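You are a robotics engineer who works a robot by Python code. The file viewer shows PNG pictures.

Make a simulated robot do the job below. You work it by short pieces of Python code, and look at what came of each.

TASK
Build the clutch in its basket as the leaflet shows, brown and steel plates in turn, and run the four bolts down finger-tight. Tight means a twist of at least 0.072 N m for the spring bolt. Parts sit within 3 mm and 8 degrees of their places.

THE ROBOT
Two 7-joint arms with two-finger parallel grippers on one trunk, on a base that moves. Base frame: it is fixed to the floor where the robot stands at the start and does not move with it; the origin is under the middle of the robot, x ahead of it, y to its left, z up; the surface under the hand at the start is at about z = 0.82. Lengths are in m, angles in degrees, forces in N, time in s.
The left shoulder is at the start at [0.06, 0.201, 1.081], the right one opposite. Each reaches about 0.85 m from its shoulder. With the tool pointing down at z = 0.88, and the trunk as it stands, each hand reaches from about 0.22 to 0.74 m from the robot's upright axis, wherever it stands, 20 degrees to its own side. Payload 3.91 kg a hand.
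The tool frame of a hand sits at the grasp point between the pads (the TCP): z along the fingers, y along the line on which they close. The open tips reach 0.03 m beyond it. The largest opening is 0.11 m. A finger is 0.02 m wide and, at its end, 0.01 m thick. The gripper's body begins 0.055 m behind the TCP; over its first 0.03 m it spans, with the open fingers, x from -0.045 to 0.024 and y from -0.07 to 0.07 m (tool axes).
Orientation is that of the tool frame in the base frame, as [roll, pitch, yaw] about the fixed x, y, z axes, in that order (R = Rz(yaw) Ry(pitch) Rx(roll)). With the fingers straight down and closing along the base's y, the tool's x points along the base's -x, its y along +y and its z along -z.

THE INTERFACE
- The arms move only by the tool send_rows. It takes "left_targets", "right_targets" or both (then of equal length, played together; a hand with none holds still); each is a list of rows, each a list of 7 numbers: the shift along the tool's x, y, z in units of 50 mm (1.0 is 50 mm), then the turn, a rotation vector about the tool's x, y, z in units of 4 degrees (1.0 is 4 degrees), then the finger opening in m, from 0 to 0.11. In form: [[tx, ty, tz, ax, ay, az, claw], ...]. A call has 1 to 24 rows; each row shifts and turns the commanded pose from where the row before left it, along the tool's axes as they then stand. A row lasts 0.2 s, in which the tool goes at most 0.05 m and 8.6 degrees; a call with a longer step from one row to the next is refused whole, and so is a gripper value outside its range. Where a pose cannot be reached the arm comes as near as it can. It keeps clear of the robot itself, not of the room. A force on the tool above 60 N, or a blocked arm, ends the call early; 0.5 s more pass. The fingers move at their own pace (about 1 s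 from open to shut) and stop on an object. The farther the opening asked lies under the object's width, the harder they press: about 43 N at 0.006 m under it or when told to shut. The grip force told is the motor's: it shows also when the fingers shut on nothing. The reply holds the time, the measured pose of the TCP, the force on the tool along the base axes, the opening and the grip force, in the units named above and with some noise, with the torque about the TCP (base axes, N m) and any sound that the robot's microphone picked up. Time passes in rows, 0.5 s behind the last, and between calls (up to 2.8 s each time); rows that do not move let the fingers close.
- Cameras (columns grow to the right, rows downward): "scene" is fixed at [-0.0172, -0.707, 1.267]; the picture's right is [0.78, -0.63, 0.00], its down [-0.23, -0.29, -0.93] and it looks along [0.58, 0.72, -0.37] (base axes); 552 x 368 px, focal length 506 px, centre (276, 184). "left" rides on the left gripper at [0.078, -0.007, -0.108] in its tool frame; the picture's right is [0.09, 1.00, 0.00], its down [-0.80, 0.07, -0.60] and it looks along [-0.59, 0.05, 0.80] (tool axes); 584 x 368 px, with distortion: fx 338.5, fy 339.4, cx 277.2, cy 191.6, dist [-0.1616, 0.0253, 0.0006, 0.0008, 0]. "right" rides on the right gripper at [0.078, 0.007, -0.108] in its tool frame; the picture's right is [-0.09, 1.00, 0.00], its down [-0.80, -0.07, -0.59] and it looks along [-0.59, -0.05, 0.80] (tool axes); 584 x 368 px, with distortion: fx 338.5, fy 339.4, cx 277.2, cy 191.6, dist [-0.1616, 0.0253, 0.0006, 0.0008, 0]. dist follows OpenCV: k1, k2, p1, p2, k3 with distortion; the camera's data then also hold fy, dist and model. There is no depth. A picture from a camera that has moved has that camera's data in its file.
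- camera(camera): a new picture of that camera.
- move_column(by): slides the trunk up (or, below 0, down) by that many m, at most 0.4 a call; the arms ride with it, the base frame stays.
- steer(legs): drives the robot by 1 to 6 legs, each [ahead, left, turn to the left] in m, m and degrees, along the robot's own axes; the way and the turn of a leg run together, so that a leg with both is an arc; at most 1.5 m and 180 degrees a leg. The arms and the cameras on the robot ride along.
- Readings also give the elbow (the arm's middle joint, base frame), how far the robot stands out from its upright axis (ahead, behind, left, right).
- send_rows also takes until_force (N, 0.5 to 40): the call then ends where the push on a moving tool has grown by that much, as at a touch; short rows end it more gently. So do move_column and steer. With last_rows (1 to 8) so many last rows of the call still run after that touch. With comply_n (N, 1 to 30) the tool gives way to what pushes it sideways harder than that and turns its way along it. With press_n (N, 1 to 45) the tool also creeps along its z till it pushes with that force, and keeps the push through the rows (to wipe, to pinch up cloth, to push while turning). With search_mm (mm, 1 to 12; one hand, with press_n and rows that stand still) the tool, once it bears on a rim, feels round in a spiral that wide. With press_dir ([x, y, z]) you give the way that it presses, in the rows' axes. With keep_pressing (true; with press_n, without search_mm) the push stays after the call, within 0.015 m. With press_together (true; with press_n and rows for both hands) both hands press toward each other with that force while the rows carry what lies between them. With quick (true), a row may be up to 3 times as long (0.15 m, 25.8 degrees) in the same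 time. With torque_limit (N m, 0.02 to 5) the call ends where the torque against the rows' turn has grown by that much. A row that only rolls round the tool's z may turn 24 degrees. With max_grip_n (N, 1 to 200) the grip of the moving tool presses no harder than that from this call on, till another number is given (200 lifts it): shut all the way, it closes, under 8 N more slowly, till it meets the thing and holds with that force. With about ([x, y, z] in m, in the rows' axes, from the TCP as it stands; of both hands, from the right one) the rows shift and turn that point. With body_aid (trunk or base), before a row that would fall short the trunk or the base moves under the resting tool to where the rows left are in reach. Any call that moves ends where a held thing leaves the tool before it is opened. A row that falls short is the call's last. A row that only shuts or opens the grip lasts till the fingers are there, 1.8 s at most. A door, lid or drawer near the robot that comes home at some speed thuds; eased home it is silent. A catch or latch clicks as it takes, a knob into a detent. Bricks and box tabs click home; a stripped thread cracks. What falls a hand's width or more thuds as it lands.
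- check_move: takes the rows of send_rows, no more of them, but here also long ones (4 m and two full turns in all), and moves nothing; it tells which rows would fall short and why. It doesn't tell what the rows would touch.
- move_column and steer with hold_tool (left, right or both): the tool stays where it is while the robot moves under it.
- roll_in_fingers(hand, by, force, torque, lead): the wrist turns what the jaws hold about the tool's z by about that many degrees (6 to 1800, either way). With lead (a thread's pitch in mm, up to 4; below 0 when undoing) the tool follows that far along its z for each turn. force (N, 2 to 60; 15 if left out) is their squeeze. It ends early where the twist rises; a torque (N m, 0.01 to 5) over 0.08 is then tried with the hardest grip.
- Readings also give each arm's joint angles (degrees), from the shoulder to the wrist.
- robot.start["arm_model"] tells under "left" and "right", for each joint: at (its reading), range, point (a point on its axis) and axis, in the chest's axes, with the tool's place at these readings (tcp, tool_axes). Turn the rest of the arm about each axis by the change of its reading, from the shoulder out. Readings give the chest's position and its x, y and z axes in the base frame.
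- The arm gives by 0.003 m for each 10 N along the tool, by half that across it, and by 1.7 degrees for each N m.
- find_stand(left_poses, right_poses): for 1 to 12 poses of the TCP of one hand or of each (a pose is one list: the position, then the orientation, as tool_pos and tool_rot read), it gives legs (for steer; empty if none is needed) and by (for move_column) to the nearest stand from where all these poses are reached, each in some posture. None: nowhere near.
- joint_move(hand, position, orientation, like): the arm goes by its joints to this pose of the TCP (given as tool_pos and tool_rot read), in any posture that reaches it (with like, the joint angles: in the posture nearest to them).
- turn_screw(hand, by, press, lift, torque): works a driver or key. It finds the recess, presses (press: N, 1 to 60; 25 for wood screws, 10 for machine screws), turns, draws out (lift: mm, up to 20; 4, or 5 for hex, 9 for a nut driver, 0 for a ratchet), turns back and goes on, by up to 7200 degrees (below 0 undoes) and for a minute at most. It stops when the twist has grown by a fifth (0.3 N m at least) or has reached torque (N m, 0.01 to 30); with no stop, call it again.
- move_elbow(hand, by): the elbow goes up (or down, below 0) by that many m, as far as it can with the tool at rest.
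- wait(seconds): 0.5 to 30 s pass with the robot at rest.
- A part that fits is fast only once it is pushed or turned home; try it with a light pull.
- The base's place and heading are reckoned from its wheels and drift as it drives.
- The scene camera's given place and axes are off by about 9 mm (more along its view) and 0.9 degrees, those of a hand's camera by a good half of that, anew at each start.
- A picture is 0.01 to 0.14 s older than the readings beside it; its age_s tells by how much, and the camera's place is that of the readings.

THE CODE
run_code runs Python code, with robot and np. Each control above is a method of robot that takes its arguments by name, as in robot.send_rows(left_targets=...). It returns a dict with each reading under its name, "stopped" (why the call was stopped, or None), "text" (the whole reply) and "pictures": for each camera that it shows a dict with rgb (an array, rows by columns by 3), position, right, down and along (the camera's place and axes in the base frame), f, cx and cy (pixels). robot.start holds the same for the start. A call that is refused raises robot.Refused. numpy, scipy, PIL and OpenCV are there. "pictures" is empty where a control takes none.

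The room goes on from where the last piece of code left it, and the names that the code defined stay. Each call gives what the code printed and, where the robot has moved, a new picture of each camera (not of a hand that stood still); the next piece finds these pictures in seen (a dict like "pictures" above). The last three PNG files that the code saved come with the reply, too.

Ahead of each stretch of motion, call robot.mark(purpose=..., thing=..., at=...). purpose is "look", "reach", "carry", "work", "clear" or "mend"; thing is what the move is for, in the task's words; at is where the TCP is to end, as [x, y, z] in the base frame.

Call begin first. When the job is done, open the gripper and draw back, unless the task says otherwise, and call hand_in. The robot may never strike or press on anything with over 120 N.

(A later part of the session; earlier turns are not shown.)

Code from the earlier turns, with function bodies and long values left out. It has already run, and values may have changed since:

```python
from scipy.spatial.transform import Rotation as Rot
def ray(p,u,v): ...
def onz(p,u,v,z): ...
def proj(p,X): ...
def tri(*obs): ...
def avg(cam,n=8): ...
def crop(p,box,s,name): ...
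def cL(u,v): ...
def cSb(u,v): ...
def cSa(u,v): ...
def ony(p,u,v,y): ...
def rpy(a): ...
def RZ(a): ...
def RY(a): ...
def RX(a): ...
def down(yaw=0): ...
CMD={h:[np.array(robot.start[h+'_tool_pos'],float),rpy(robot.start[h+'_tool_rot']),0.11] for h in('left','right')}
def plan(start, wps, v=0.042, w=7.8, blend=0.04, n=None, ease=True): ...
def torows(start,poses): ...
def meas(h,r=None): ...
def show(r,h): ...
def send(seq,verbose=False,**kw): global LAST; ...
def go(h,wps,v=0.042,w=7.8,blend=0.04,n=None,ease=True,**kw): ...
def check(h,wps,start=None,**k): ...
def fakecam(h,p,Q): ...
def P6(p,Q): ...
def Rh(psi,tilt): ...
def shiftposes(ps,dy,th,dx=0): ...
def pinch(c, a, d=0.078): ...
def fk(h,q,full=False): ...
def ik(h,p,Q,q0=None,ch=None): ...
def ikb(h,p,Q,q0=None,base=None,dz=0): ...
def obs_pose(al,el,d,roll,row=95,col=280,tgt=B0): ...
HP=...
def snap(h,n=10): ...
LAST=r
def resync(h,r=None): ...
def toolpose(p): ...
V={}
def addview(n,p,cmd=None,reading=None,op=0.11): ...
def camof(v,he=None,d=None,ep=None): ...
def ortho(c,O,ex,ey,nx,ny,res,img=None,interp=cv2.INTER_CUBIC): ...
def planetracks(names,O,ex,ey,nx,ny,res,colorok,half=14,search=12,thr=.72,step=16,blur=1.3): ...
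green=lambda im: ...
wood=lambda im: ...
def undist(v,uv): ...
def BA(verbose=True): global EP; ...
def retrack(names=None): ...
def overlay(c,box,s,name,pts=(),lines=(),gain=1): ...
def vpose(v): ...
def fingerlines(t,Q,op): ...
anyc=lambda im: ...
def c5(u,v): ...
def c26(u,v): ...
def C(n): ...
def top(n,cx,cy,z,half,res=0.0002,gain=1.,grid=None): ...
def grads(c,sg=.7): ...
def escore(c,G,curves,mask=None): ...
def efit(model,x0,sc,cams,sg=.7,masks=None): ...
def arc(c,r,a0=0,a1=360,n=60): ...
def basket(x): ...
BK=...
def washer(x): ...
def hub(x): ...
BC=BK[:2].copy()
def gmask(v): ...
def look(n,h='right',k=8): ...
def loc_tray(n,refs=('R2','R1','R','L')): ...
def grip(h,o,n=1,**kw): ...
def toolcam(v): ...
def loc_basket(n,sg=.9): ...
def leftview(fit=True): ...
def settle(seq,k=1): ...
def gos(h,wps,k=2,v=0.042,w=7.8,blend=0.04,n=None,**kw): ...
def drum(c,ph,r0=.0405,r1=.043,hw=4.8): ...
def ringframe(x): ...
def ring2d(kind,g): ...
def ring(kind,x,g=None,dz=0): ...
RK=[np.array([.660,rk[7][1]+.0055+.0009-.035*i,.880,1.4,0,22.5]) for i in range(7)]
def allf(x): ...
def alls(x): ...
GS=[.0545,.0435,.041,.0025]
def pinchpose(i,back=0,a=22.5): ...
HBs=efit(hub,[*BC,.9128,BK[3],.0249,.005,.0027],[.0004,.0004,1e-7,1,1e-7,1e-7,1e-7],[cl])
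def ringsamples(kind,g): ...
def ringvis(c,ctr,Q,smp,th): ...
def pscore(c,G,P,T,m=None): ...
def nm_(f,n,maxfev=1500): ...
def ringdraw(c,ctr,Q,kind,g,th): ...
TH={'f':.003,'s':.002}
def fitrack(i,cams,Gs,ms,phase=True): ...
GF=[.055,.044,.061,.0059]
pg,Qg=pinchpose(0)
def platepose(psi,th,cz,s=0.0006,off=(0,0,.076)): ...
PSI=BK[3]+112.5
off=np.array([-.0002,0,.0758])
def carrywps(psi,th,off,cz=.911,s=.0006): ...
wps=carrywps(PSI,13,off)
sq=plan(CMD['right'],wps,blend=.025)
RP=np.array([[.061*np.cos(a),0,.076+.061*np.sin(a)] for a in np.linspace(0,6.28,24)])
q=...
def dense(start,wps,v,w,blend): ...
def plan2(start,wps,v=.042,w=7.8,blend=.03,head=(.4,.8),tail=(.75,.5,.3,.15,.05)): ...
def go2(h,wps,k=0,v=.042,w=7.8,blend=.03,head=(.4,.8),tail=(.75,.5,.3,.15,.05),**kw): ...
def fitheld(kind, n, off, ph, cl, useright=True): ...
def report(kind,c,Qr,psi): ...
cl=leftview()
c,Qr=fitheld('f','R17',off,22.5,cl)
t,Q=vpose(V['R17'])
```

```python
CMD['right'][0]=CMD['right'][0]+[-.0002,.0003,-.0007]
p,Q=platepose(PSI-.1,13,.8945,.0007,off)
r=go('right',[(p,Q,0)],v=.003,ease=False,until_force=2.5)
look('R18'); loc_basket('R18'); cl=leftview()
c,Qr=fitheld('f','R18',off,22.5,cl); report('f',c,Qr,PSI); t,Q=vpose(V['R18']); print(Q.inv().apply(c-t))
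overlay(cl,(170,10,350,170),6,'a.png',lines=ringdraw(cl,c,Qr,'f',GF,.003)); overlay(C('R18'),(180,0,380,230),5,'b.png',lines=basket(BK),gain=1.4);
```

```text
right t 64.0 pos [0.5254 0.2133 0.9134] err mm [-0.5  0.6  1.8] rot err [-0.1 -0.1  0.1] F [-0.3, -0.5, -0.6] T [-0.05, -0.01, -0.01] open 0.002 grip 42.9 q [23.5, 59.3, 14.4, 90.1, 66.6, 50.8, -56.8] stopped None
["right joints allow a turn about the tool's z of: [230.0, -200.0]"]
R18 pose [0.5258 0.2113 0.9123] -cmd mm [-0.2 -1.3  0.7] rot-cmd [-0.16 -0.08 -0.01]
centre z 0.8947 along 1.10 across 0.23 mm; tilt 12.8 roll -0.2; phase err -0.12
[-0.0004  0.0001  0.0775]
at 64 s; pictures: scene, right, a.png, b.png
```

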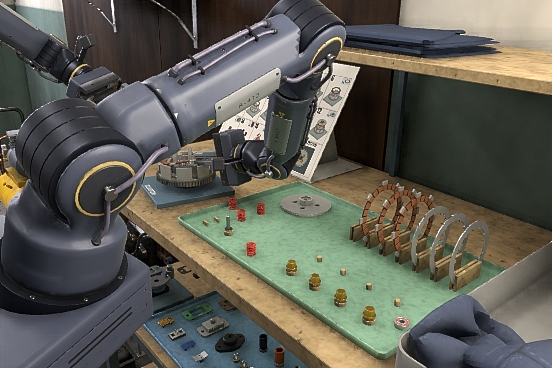

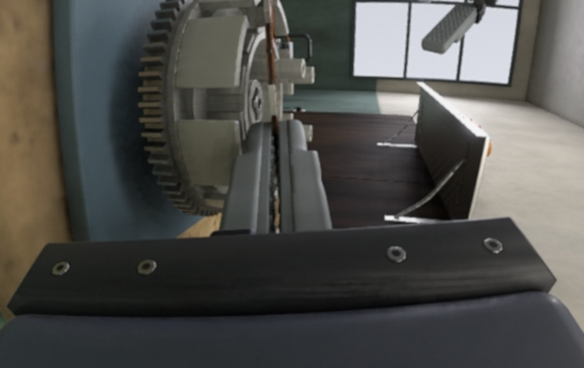

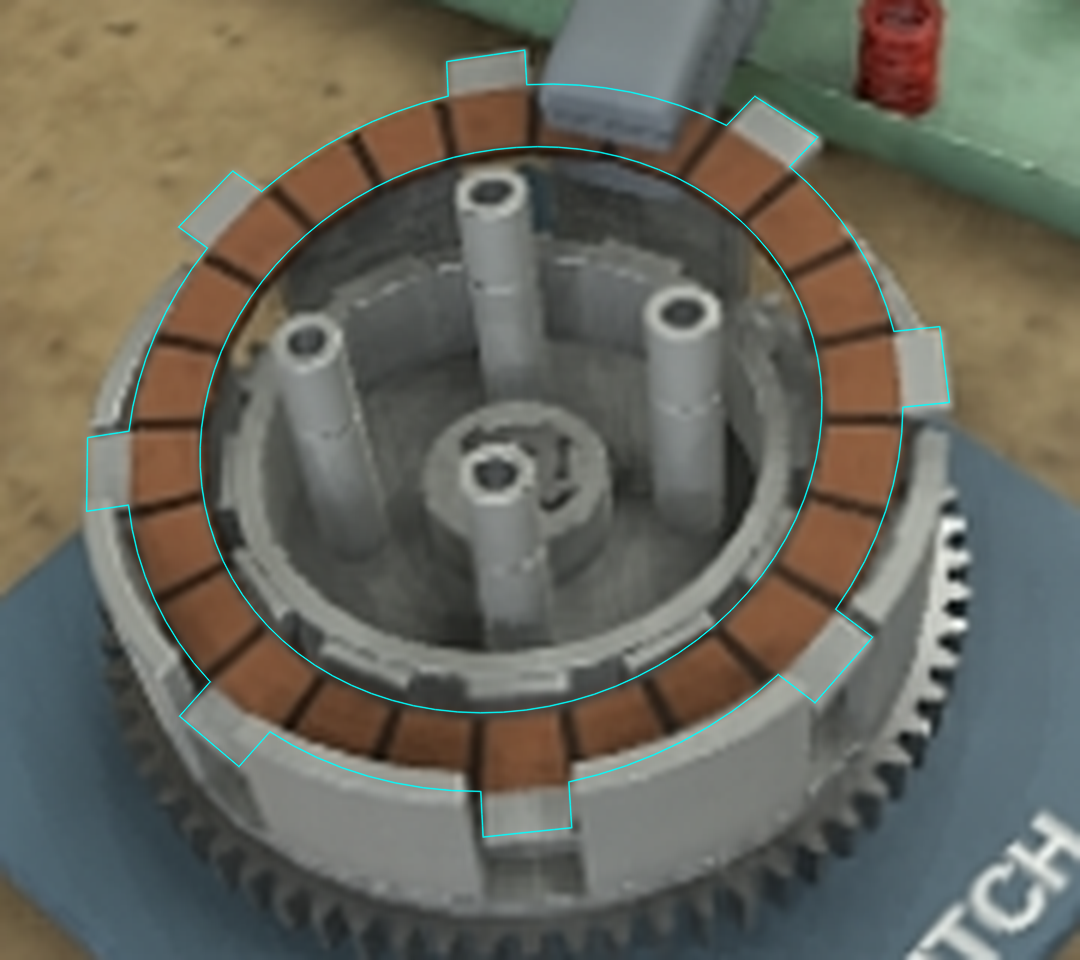

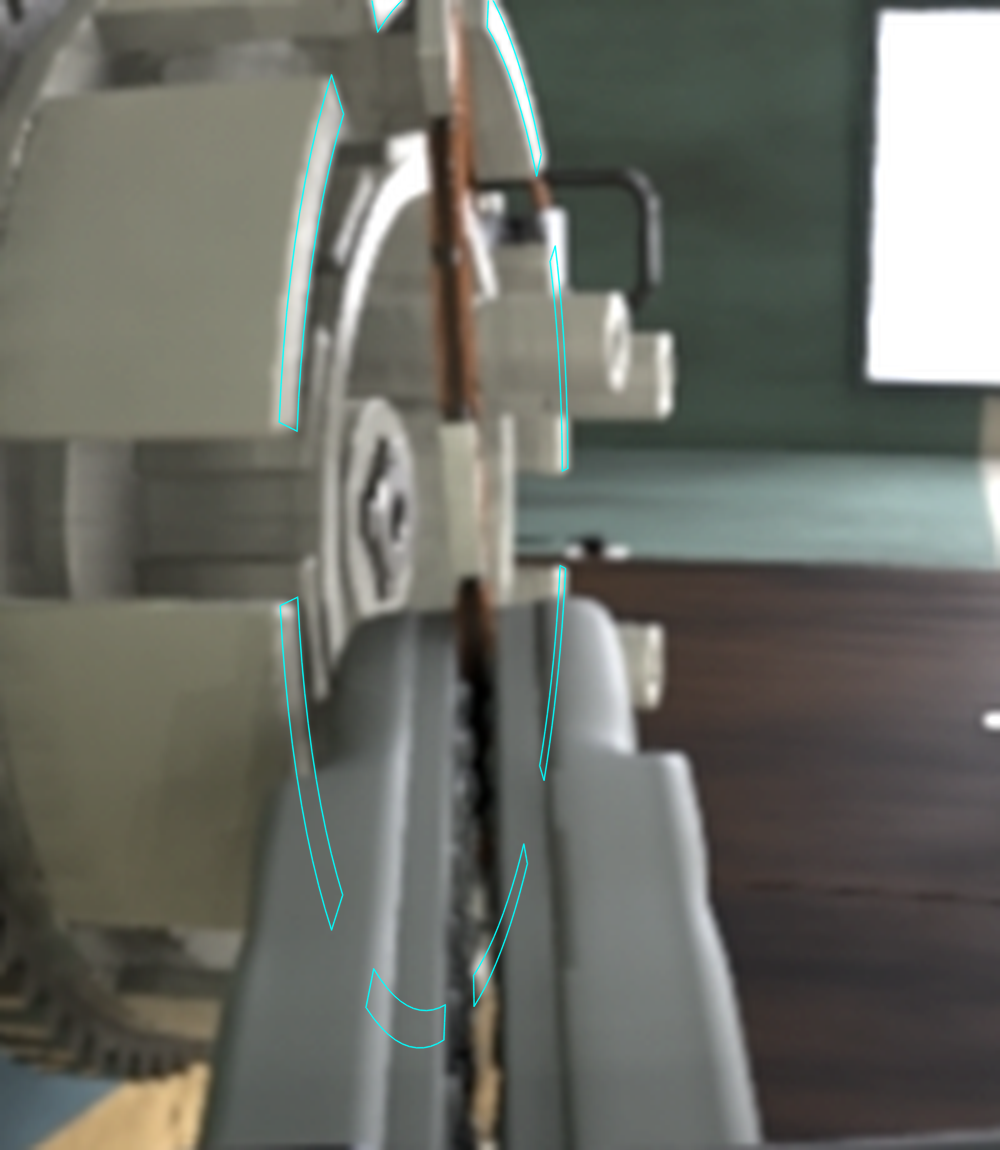

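```python
robot.mark(purpose='clear',thing='brown plate',at=list(CMD['right'][0]-CMD['right'][1].apply([0,0,.03])))
r=grip('right',0.007)
look('R19'); cl=leftview()
crop(cl,(170,10,350,170),6,'a.png'); overlay(C('R19'),(180,0,380,230),5,'b.png',gain=1.4);
```

```text
right t 64.9 pos [0.5261 0.2129 0.9125] err mm [0.2 0.2 0.9] rot err [-0.3 -0.2 -0. ] F [0.1, -0.9, 0.0] T [0.04, 0.01, -0.04] open 0.0083 grip 0.7 q [23.5, 59.4, 14.4, 90.0, 66.6, 50.9, -56.7] stopped None
["right joints allow a turn about the tool's z of: [230.0, -200.0]"]
at 65 s; pictures: scene, right, a.png, b.png
```

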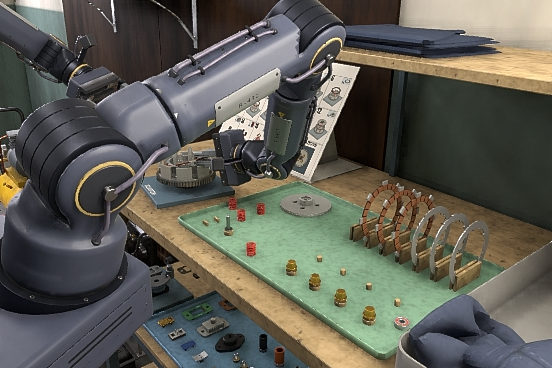

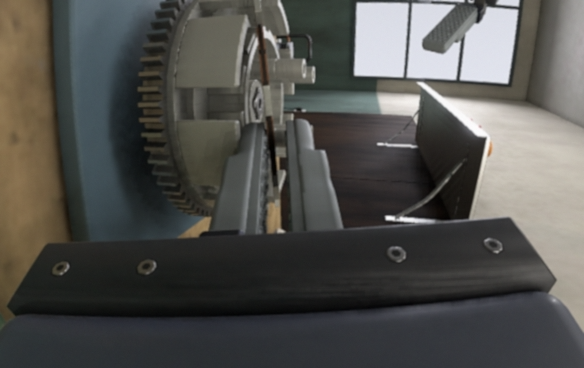

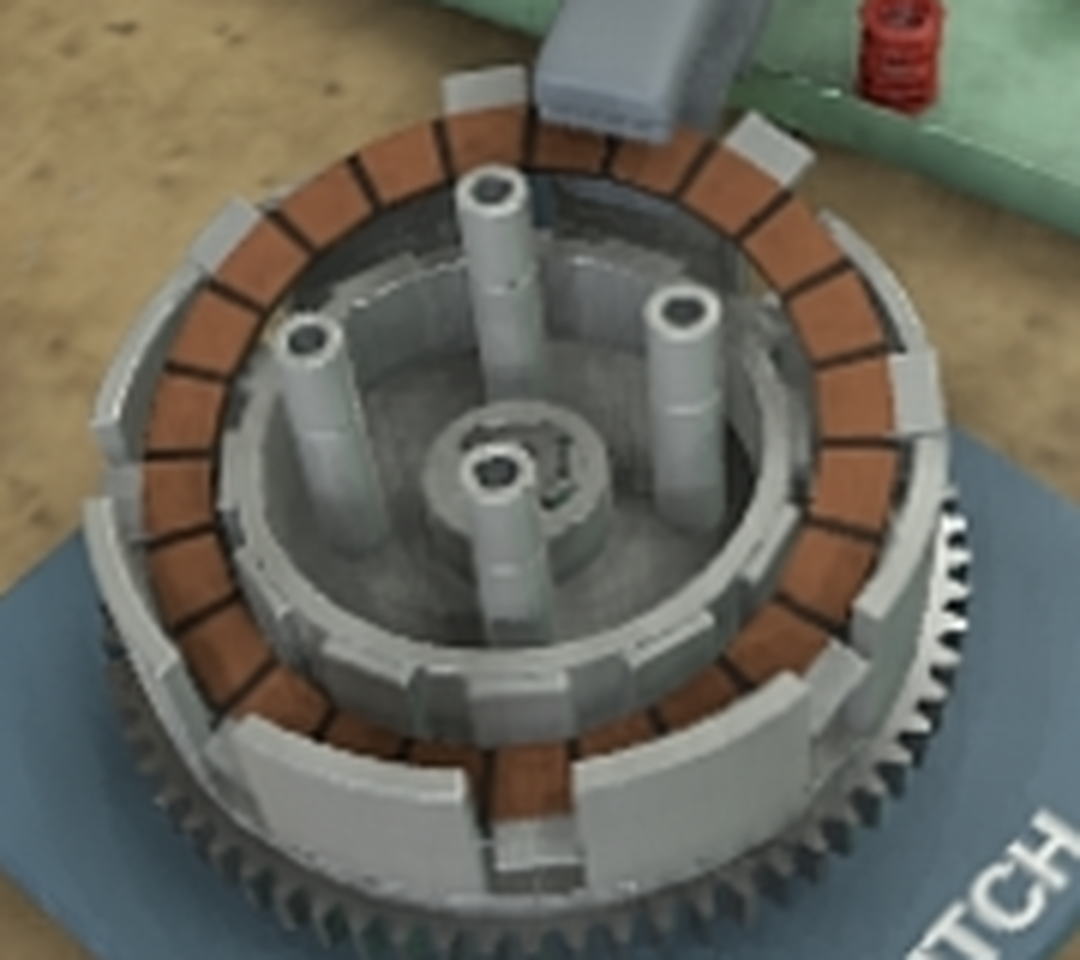

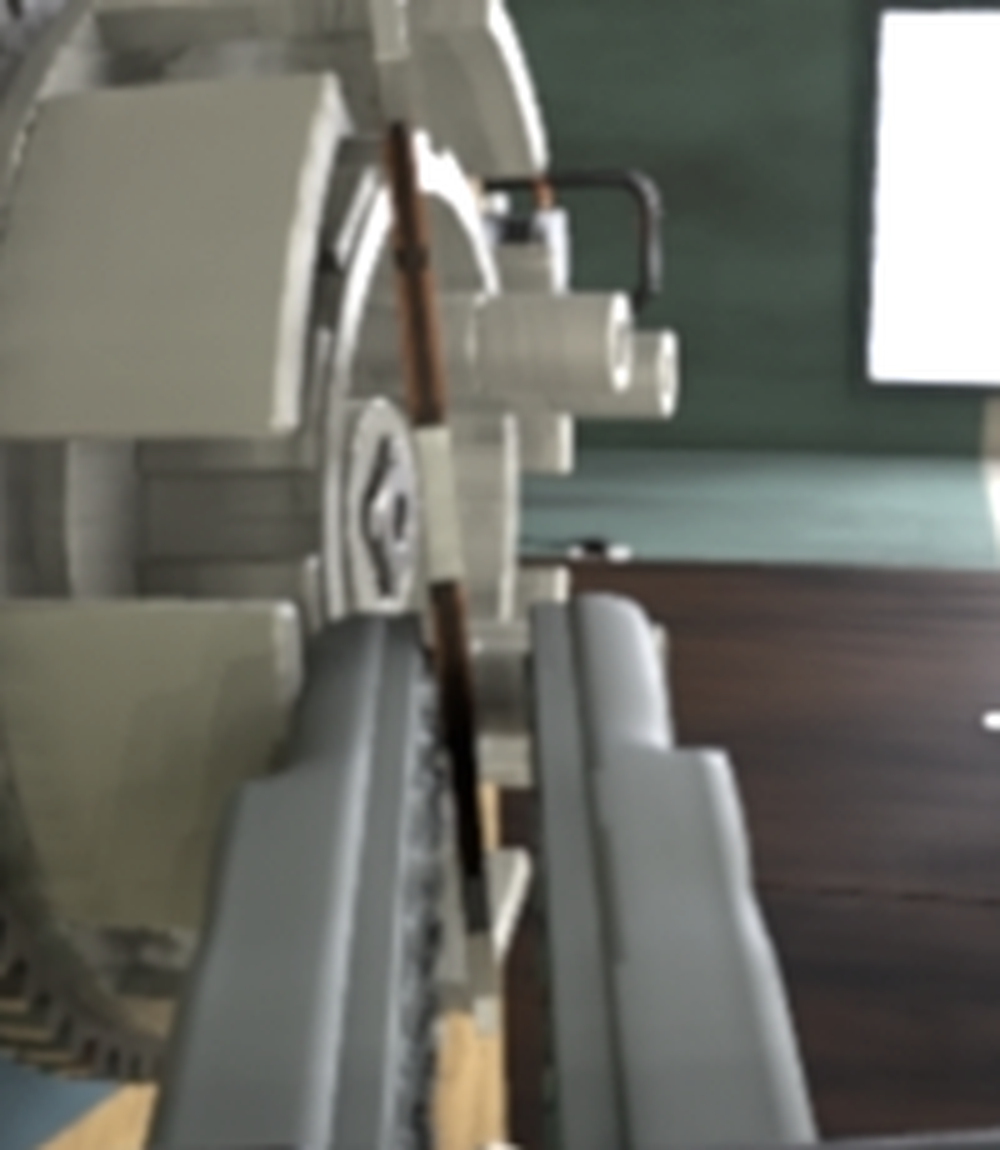

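```python
p,Q=CMD['right'][:2]
r=send({'right':[(p-Q.apply([0,0,d]),Q,.007) for d in(.003,.007,.012,.019,.028)]})
look('R20'); cl=leftview()
crop(cl,(170,10,350,170),6,'a.png'); overlay(C('R20'),(130,0,380,230),5,'b.png',gain=1.4);
```

```text
right t 66.4 pos [0.5322 0.1866 0.92  ] err mm [0.3 0.5 2.2] rot err [-0.3 -0.2 -0. ] F [0.5, -1.1, -0.1] T [0.01, 0.01, -0.01] open 0.0083 grip 0.1 q [25.3, 56.7, 12.3, 91.4, 65.5, 54.2, -56.3] stopped None
["right joints allow a turn about the tool's z of: [230.0, -200.0]"]
at 66 s; pictures: scene, right, a.png, b.png
```

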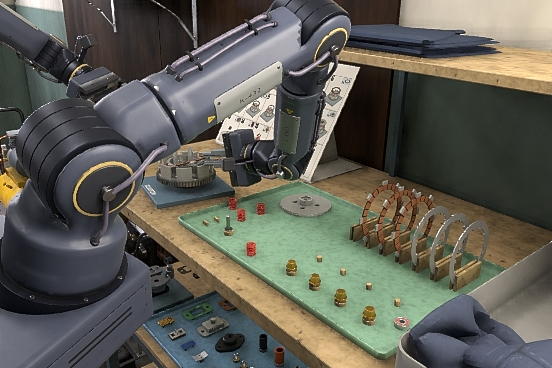

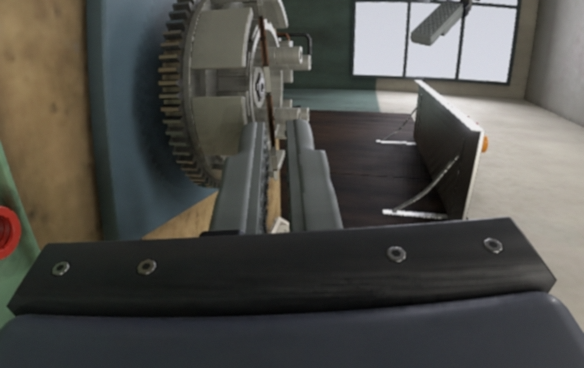

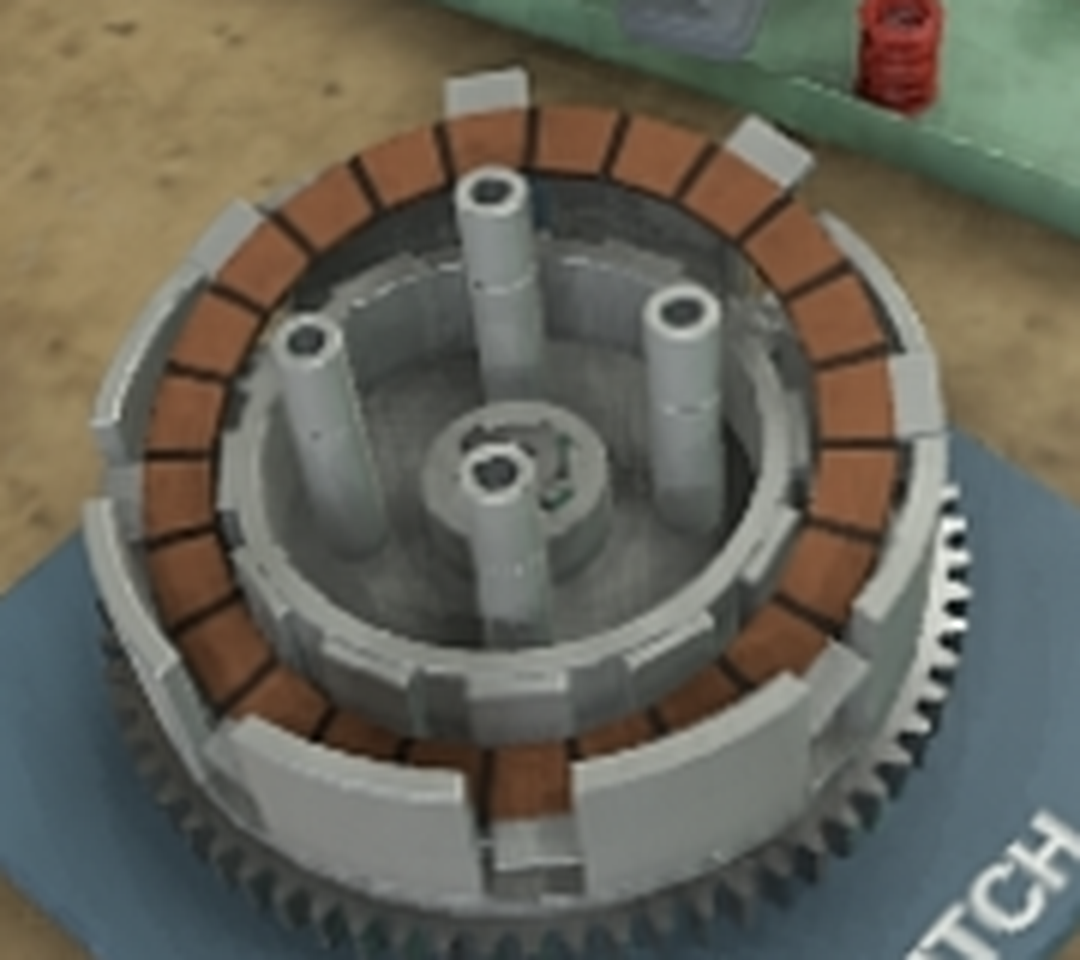

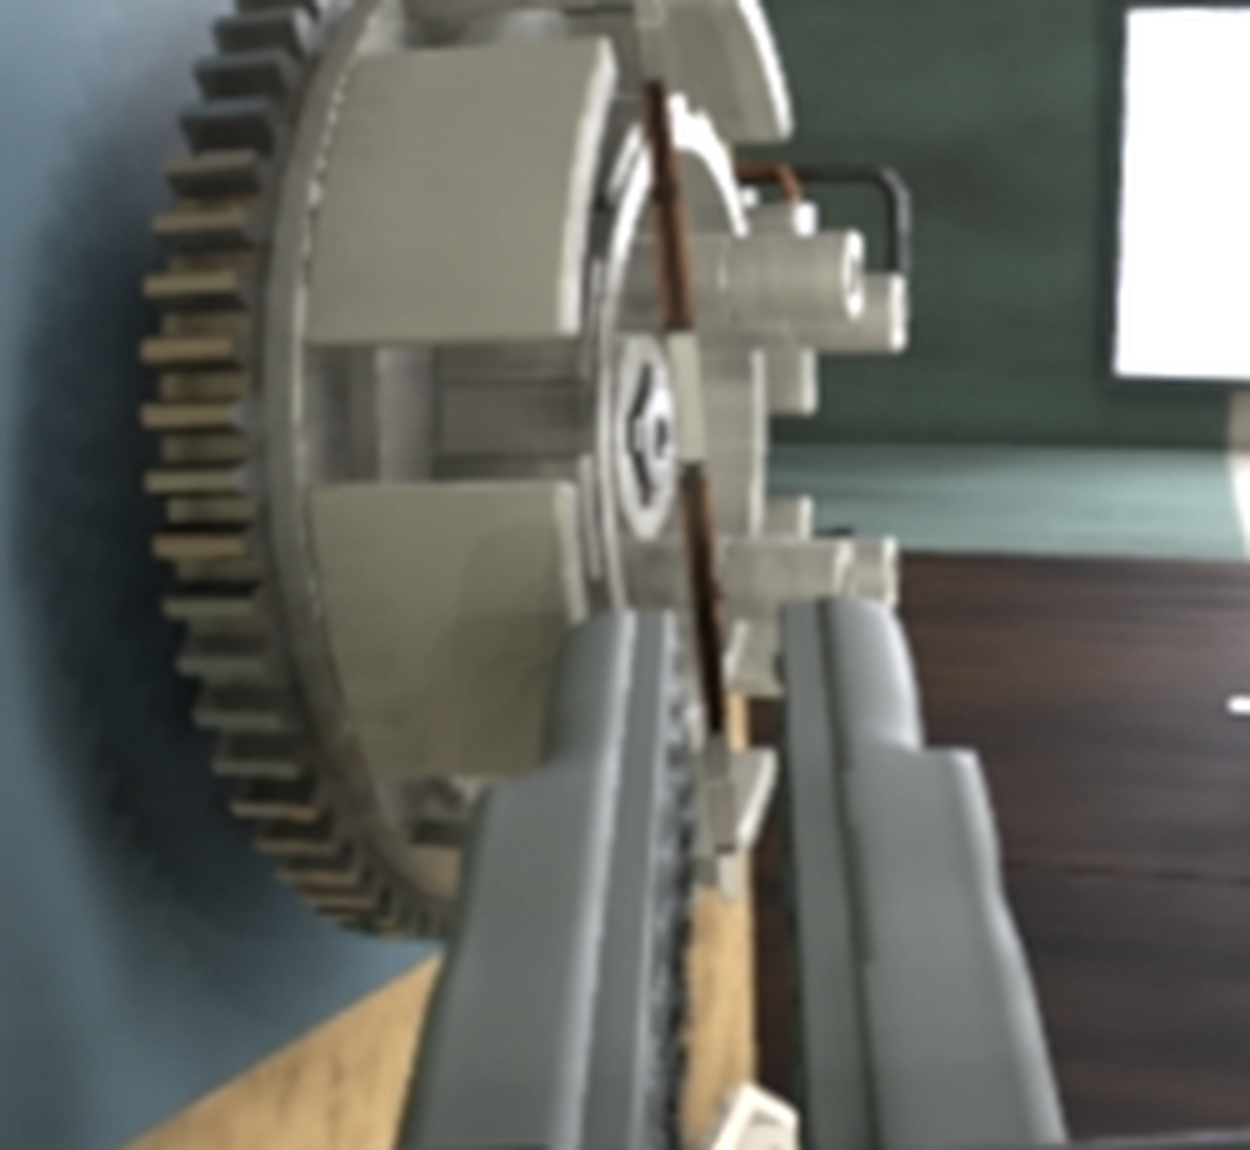

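```python
def fitfree(kind,cams,c0,Q0,ms=None,sc=(.5,.5,.5,.6,.6,.7)):
    smp=ringsamples(kind,GF if kind=='f' else GS); Gs=[grads(c,.7) for c in cams]; ms=ms or [None]*len(cams); sc=np.array(sc)
    def pose(z): z=z*sc; return c0+z[:3]*.001, Q0*Rot.from_rotvec(np.radians(z[3:]))
    f=lambda z:-sum(pscore(c,G,*ringvis(c,*pose(z),smp,TH[kind]),m) for c,G,m in zip(cams,Gs,ms))
    z=nm_(f,6); z=z+nm_(lambda y:f(z+y),6); return (*pose(z),-f(z))
V['R20']['d'][:3]=CMD['right'][0]-V['R20']['t']; loc_basket('R20')
for th,cz in((16,.8885),(17.5,.8875),(15,.890)):
    p_,Q_=platepose(PSI,th,cz,.0015)
    c,Qr,s=fitfree('f',[cl,C('R20')],p_+Q_.apply([0,0,.076]),Q_*RX(-90)*RZ(22.5),[None,gmask(V['R20'])]); report('f',c,Qr,PSI); print(s)
overlay(cl,(170,10,350,170),6,'a.png',lines=ringdraw(cl,c,Qr,'f',GF,.003)+basket(BK));
```

```text
R20 pose [0.5316 0.1862 0.9181] -cmd mm [-0.3  0.1  0.3] rot-cmd [-0.18 -0.07  0.09]
centre z 0.8884 along 0.70 across 0.07 mm; tilt 16.0 roll 0.1; phase err 0.35
4079.5343601946433
centre z 0.8884 along 0.75 across 0.06 mm; tilt 16.0 roll 0.1; phase err 0.41
4077.715699900259
centre z 0.8898 along 1.54 across 0.48 mm; tilt 14.2 roll 0.6; phase err 0.56
3597.959266521993
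at 66 s; pictures: a.png
```

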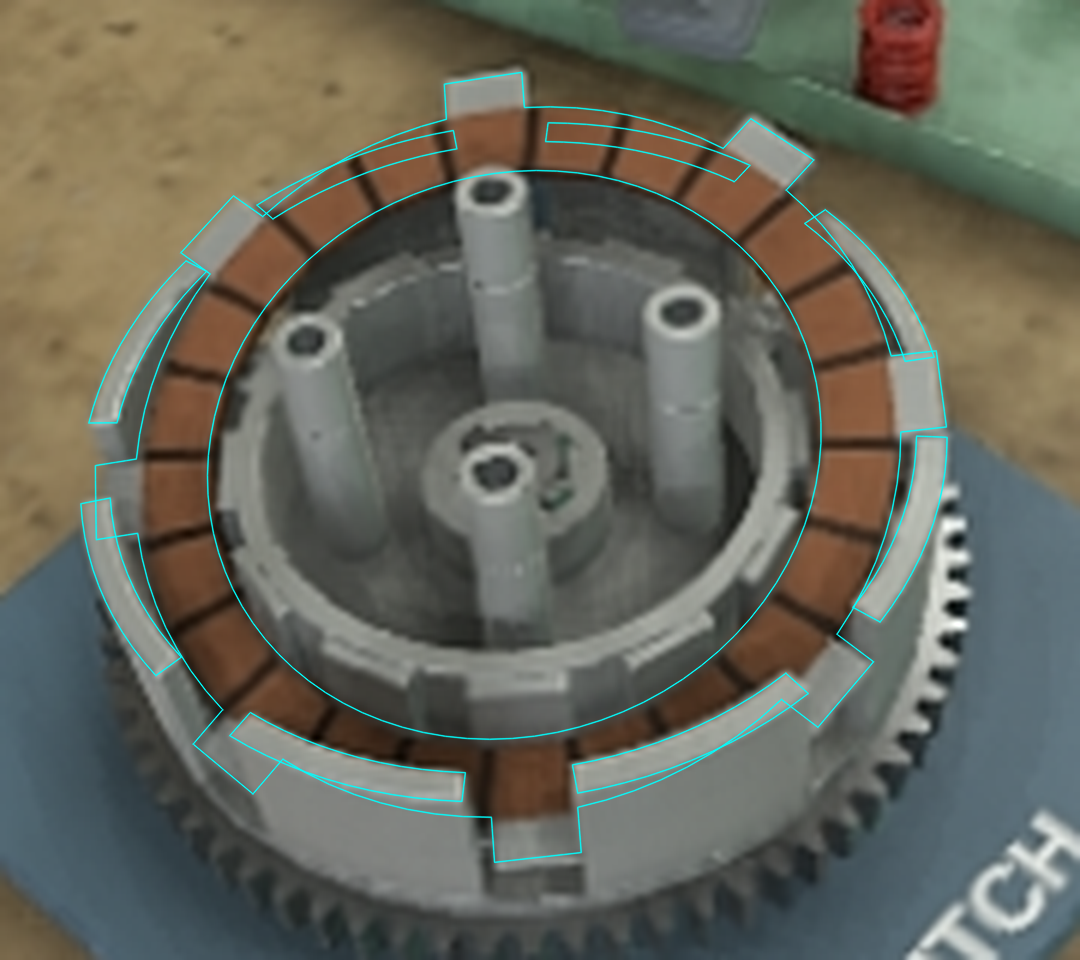

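```python
U=np.array([np.cos(np.radians(PSI)),np.sin(np.radians(PSI)),0]); Z=np.array([0,0,1.])
p,Q=CMD['right'][:2]; prel=p+Q.apply([0,0,.028])
robot.mark(purpose='mend',thing='brown plate',at=list(prel-U*.003))
r=go('right',[(p+Z*.012+U*.004,Q,.007),(prel+Z*.018+U*.001,Q,.007)],v=.012,blend=.008)
r=go('right',[(prel+Z*.011+U*.001,Q,.007),(prel-U*.004+Z*.001,Q,.007)],v=.004,blend=0,ease=False,until_force=4)
look('R21'); cl=leftview()
crop(cl,(170,10,350,170),6,'a.png'); overlay(C('R21'),(130,0,380,230),5,'b.png',gain=1.4);
```

```text
right t 67.6 pos [0.5263 0.2153 0.9314] err mm [0.6 1.6 1.8] rot err [-0.1 -0.   0.2] F [0.3, -0.4, -0.3] T [-0.03, -0.02, 0.01] open 0.0083 grip 0.1 q [22.3, 56.9, 13.9, 90.9, 67.2, 51.2, -55.1] stopped None
["right joints allow a turn about the tool's z of: [230.0, -200.0]"]
right t 69.1 pos [0.5267 0.2097 0.9139] err mm [-0.1  0.9  1.3] rot err [-0.2 -0.1  0.2] F [-0.1, -1.4, 0.3] T [0.01, 0.0, -0.01] open 0.0083 grip 0.1 q [23.4, 59.0, 13.6, 90.1, 66.8, 51.6, -56.7] stopped None
["right joints allow a turn about the tool's z of: [230.0, -200.0]"]
at 69 s; pictures: scene, right, a.png, b.png
```

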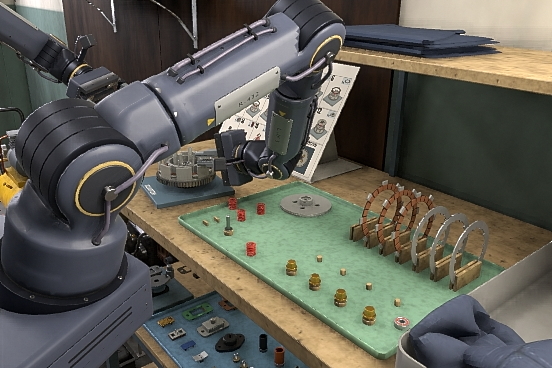

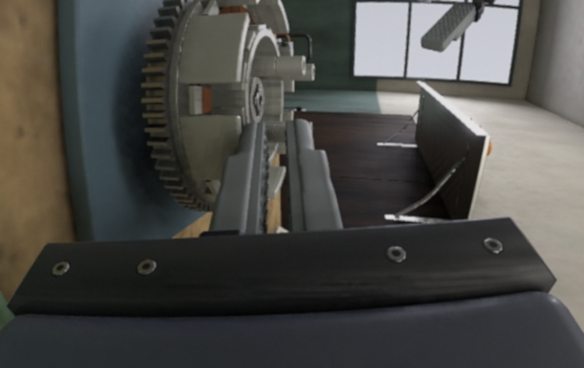

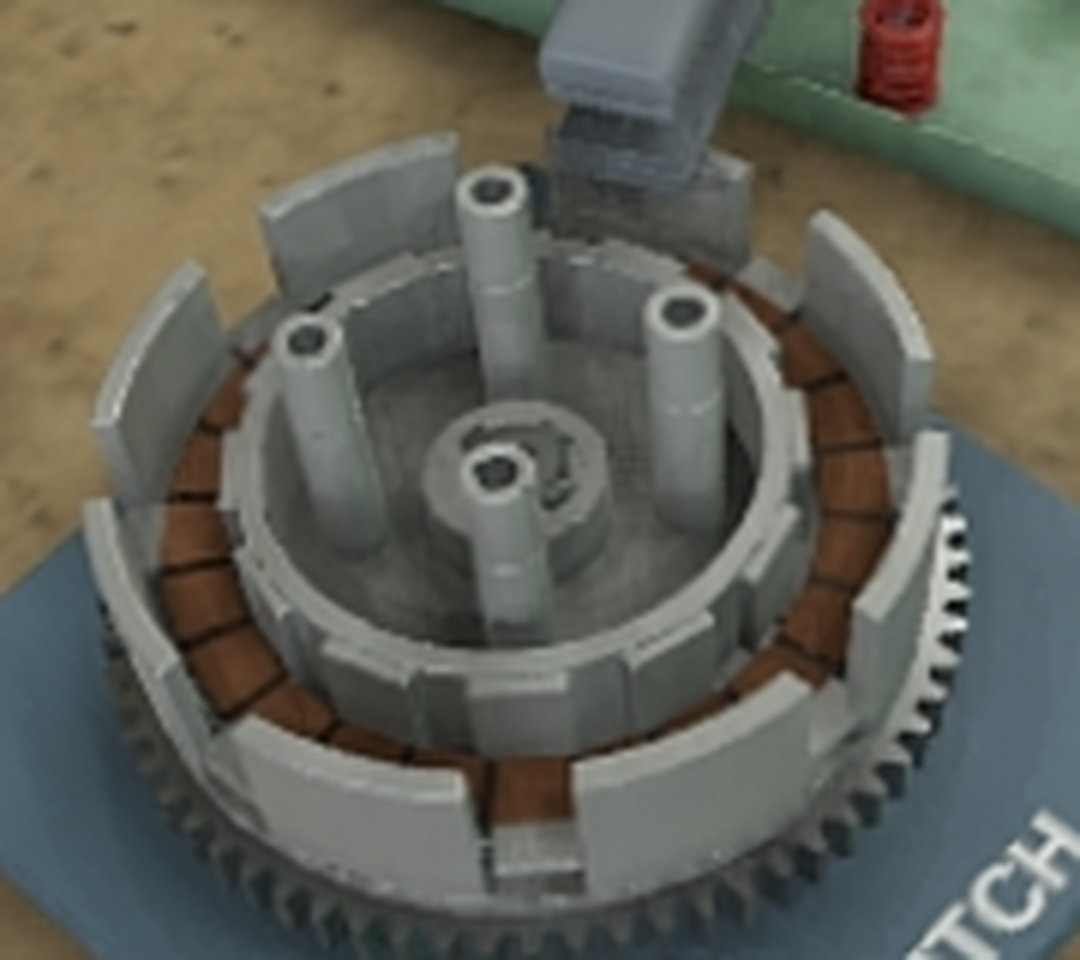

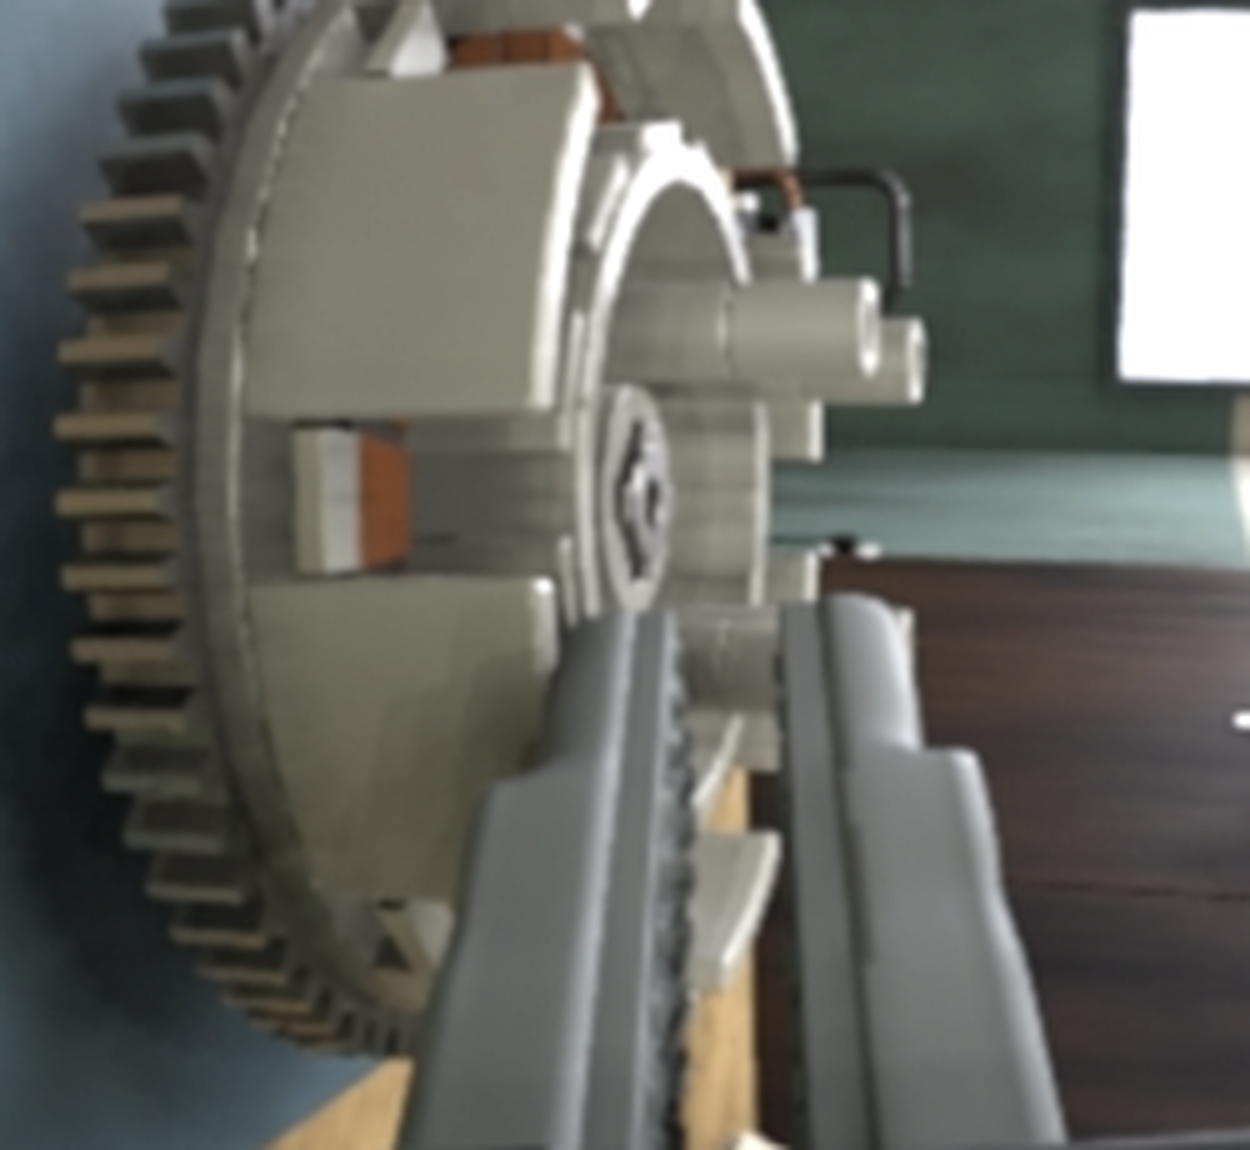

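```python
cams=[C('R15'),C('R16'),C('S'),C('R1')]; Gs=[grads(c,.8) for c in cams]; ms=[gmask(V['R15']),gmask(V['R16']),None,gmask(V['R1'])]
GS=[.055,.0438,.041,.0028]
for i in(4,5,6):
    RK[i][:3]=[RK[3][0]+.00085*(i-3),-.1297-.035*i,.8782]; RK[i][3:]=[1.4,0,0]; smp=ringsamples('s',GS)
    print(i,[int(sum(pscore(c,G,*ringvis(c,*ringframe(RK[i]+[0,0,0,0,0,ph]),smp,.002),m) for c,G,m in zip(cams,Gs,ms))) for ph in range(-15,15,3)])
for it in range(2):
    for i in (4,5,6): fitrack(i,cams,Gs,ms)
    def f(z):
        g=np.array(GS)+z[:4]*.0004; smp=ringsamples('s',list(g))
        return -sum(pscore(c,G,*ringvis(c,*ringframe(RK[i]),smp,TH['s']),m) for c,G,m in zip(cams[:2],Gs,ms) for i in (4,))
    z=nm_(f,4); print(np.array(GS)+z*.0004)
c=cams[1]
overlay(c,(0,0,150,180),7,'a.png',lines=ringdraw(c,*ringframe(RK[4]),'s',GS,.002),gain=1.6);
```

```text
4 [6388, 6294, 6336, 6276, 6306, 6309, 6339, 6311, 6370, 6317]
5 [5054, 4967, 4928, 4990, 4999, 5031, 5167, 5072, 5138, 5070]
6 [4321, 4363, 4355, 4445, 4531, 4510, 4488, 4397, 4325, 4278]
4 [ 0.6678 -0.2694  0.8774  1.4881 -1.0543  1.2029]
5 [ 0.6684 -0.3047  0.8779  1.4542 -0.346   3.4924]
6 [ 0.6692 -0.3396  0.878   1.3937 -0.0252  0.1257]
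[0.055  0.0412 0.0411 0.0019]
4 [ 0.668  -0.2698  0.8774  1.3713 -1.3972  2.1045]
5 [ 0.6684 -0.3049  0.8777  1.5638 -0.5501  3.4832]
6 [ 0.6692 -0.3396  0.8779  1.5034 -0.0966 -1.6233]
[0.0551 0.0416 0.0412 0.0026]
at 69 s; pictures: a.png
```

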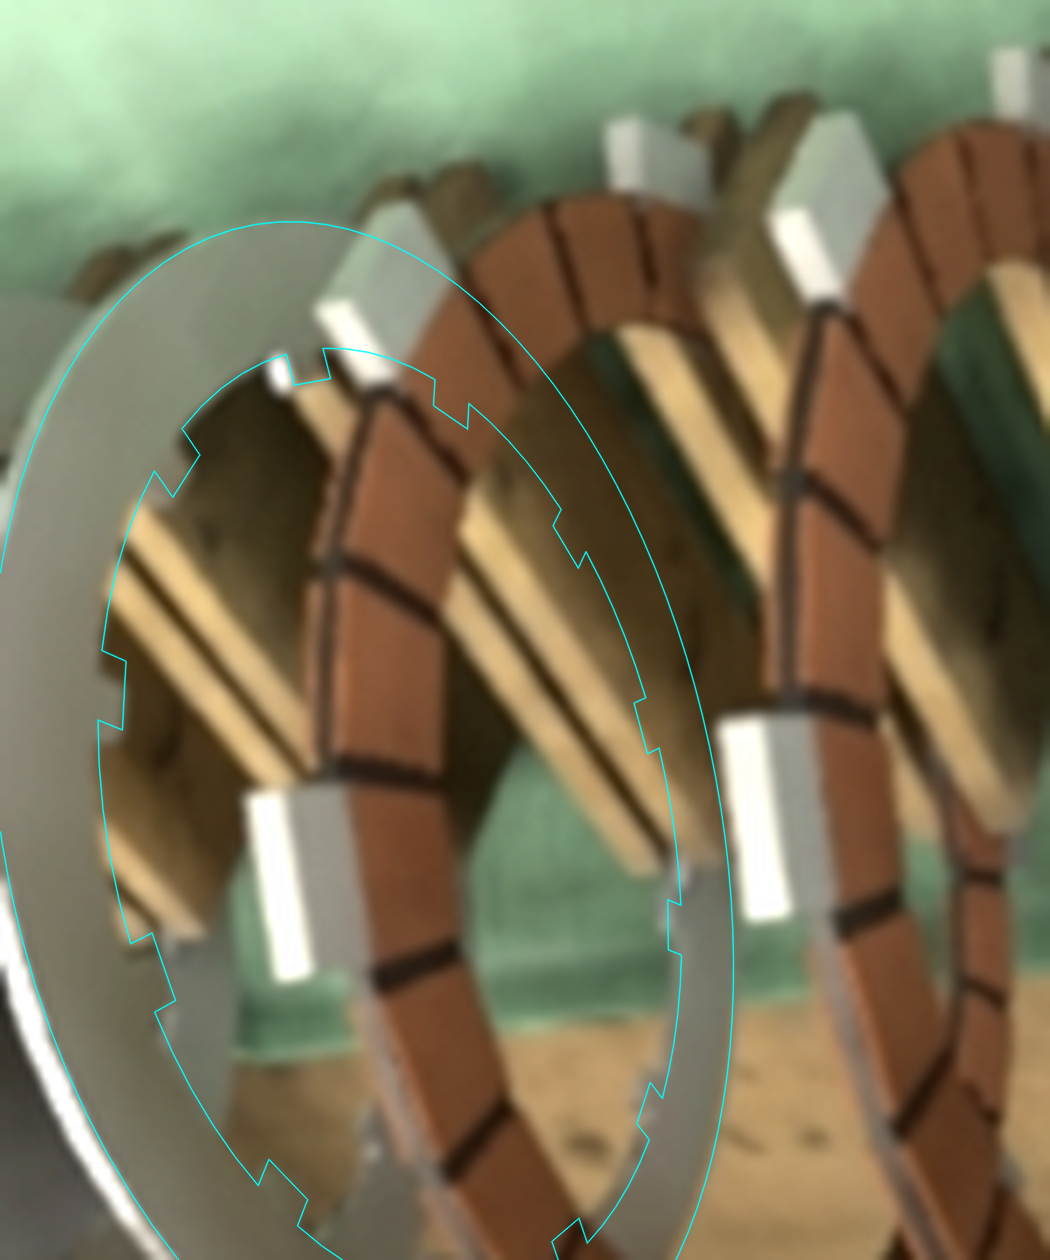

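```python
GS=[.055,.044,.041,.0026]
AP={'f':22.5,'s':15.}
def kindof(i): return 'f' if i<4 else 's'
def reach_plate(i,n):
    a=AP[kindof(i)]; pg,Qg=pinchpose(i,0,a); p,Q=CMD['right'][:2]
    wps=[(p-Q.apply([0,0,.04])+Z*.025,Q,.012),(pinchpose(i,.055,a)[0]+[0,.015,0],Qg,.018),(pinchpose(i,.014,a)[0],Qg,.018)]
    sq=plan2(CMD['right'],wps)
    tips=np.array([[x,y,.03] for x in(-.01,.01) for y in(-.02,.02)]); worst=1
    for p_,Q_,o in sq[:-4]:
        X=p_+Q_.apply(np.vstack([tips,HP[4:]])); m=(X[:,1]<-.115)
        if m.any(): worst=min(worst,(np.hypot(X[m,0]-.666,X[m,2]-.884)-.061).min())
    print('clearance to racks',round(worst,3),'rows',len(sq))
    assert worst>.012
    robot.mark(purpose='reach',thing='brown plate' if i<4 else 'steel plate',at=list(pg))
    send({'right':settle(sq,1)}); look(n); loc_tray(n)
RK[4][3:]=[1.4,-.7,1]; RK[4][1]=-.2697; RK[4][2]=.878
reach_plate(4,'R22')
cams=[C('R22'),C('R15'),C('S'),C('R1')]; Gs=[grads(c,.8) for c in cams]; ms=[gmask(V['R22']),gmask(V['R15']),None,gmask(V['R1'])]
for i in (4,5,6): fitrack(i,cams,Gs,ms)
c=cams[0]; overlay(c,(90,0,410,230),5,'a.png',lines=sum([ringdraw(c,*ringframe(RK[i]),'s',GS,.002) for i in(4,5,6)],[]),gain=1.4);
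```

```text
clearance to racks 0.023 rows 17
right t 72.9 pos [ 0.6457 -0.2707  0.9666] err mm [ 1.  -1.   1.7] rot err [-0.1  0.2 -0. ] F [-0.2, -0.3, 0.7] T [0.03, 0.0, -0.01] open 0.0182 grip 0.0 q [20.6, 25.3, -29.6, 89.2, 4.7, 39.6, -20.9] stopped None
["right joints allow a turn about the tool's z of: [230.0, -180.0]"]
few tracks 0
4 [ 0.6679 -0.2698  0.8776  1.3536 -0.0495  1.5013]
5 [ 0.6687 -0.3049  0.8776  1.3229 -0.5374  2.88  ]
6 [ 0.6693 -0.3394  0.8774  1.4664 -0.32   -0.1109]
at 73 s; pictures: scene, right, a.png
```

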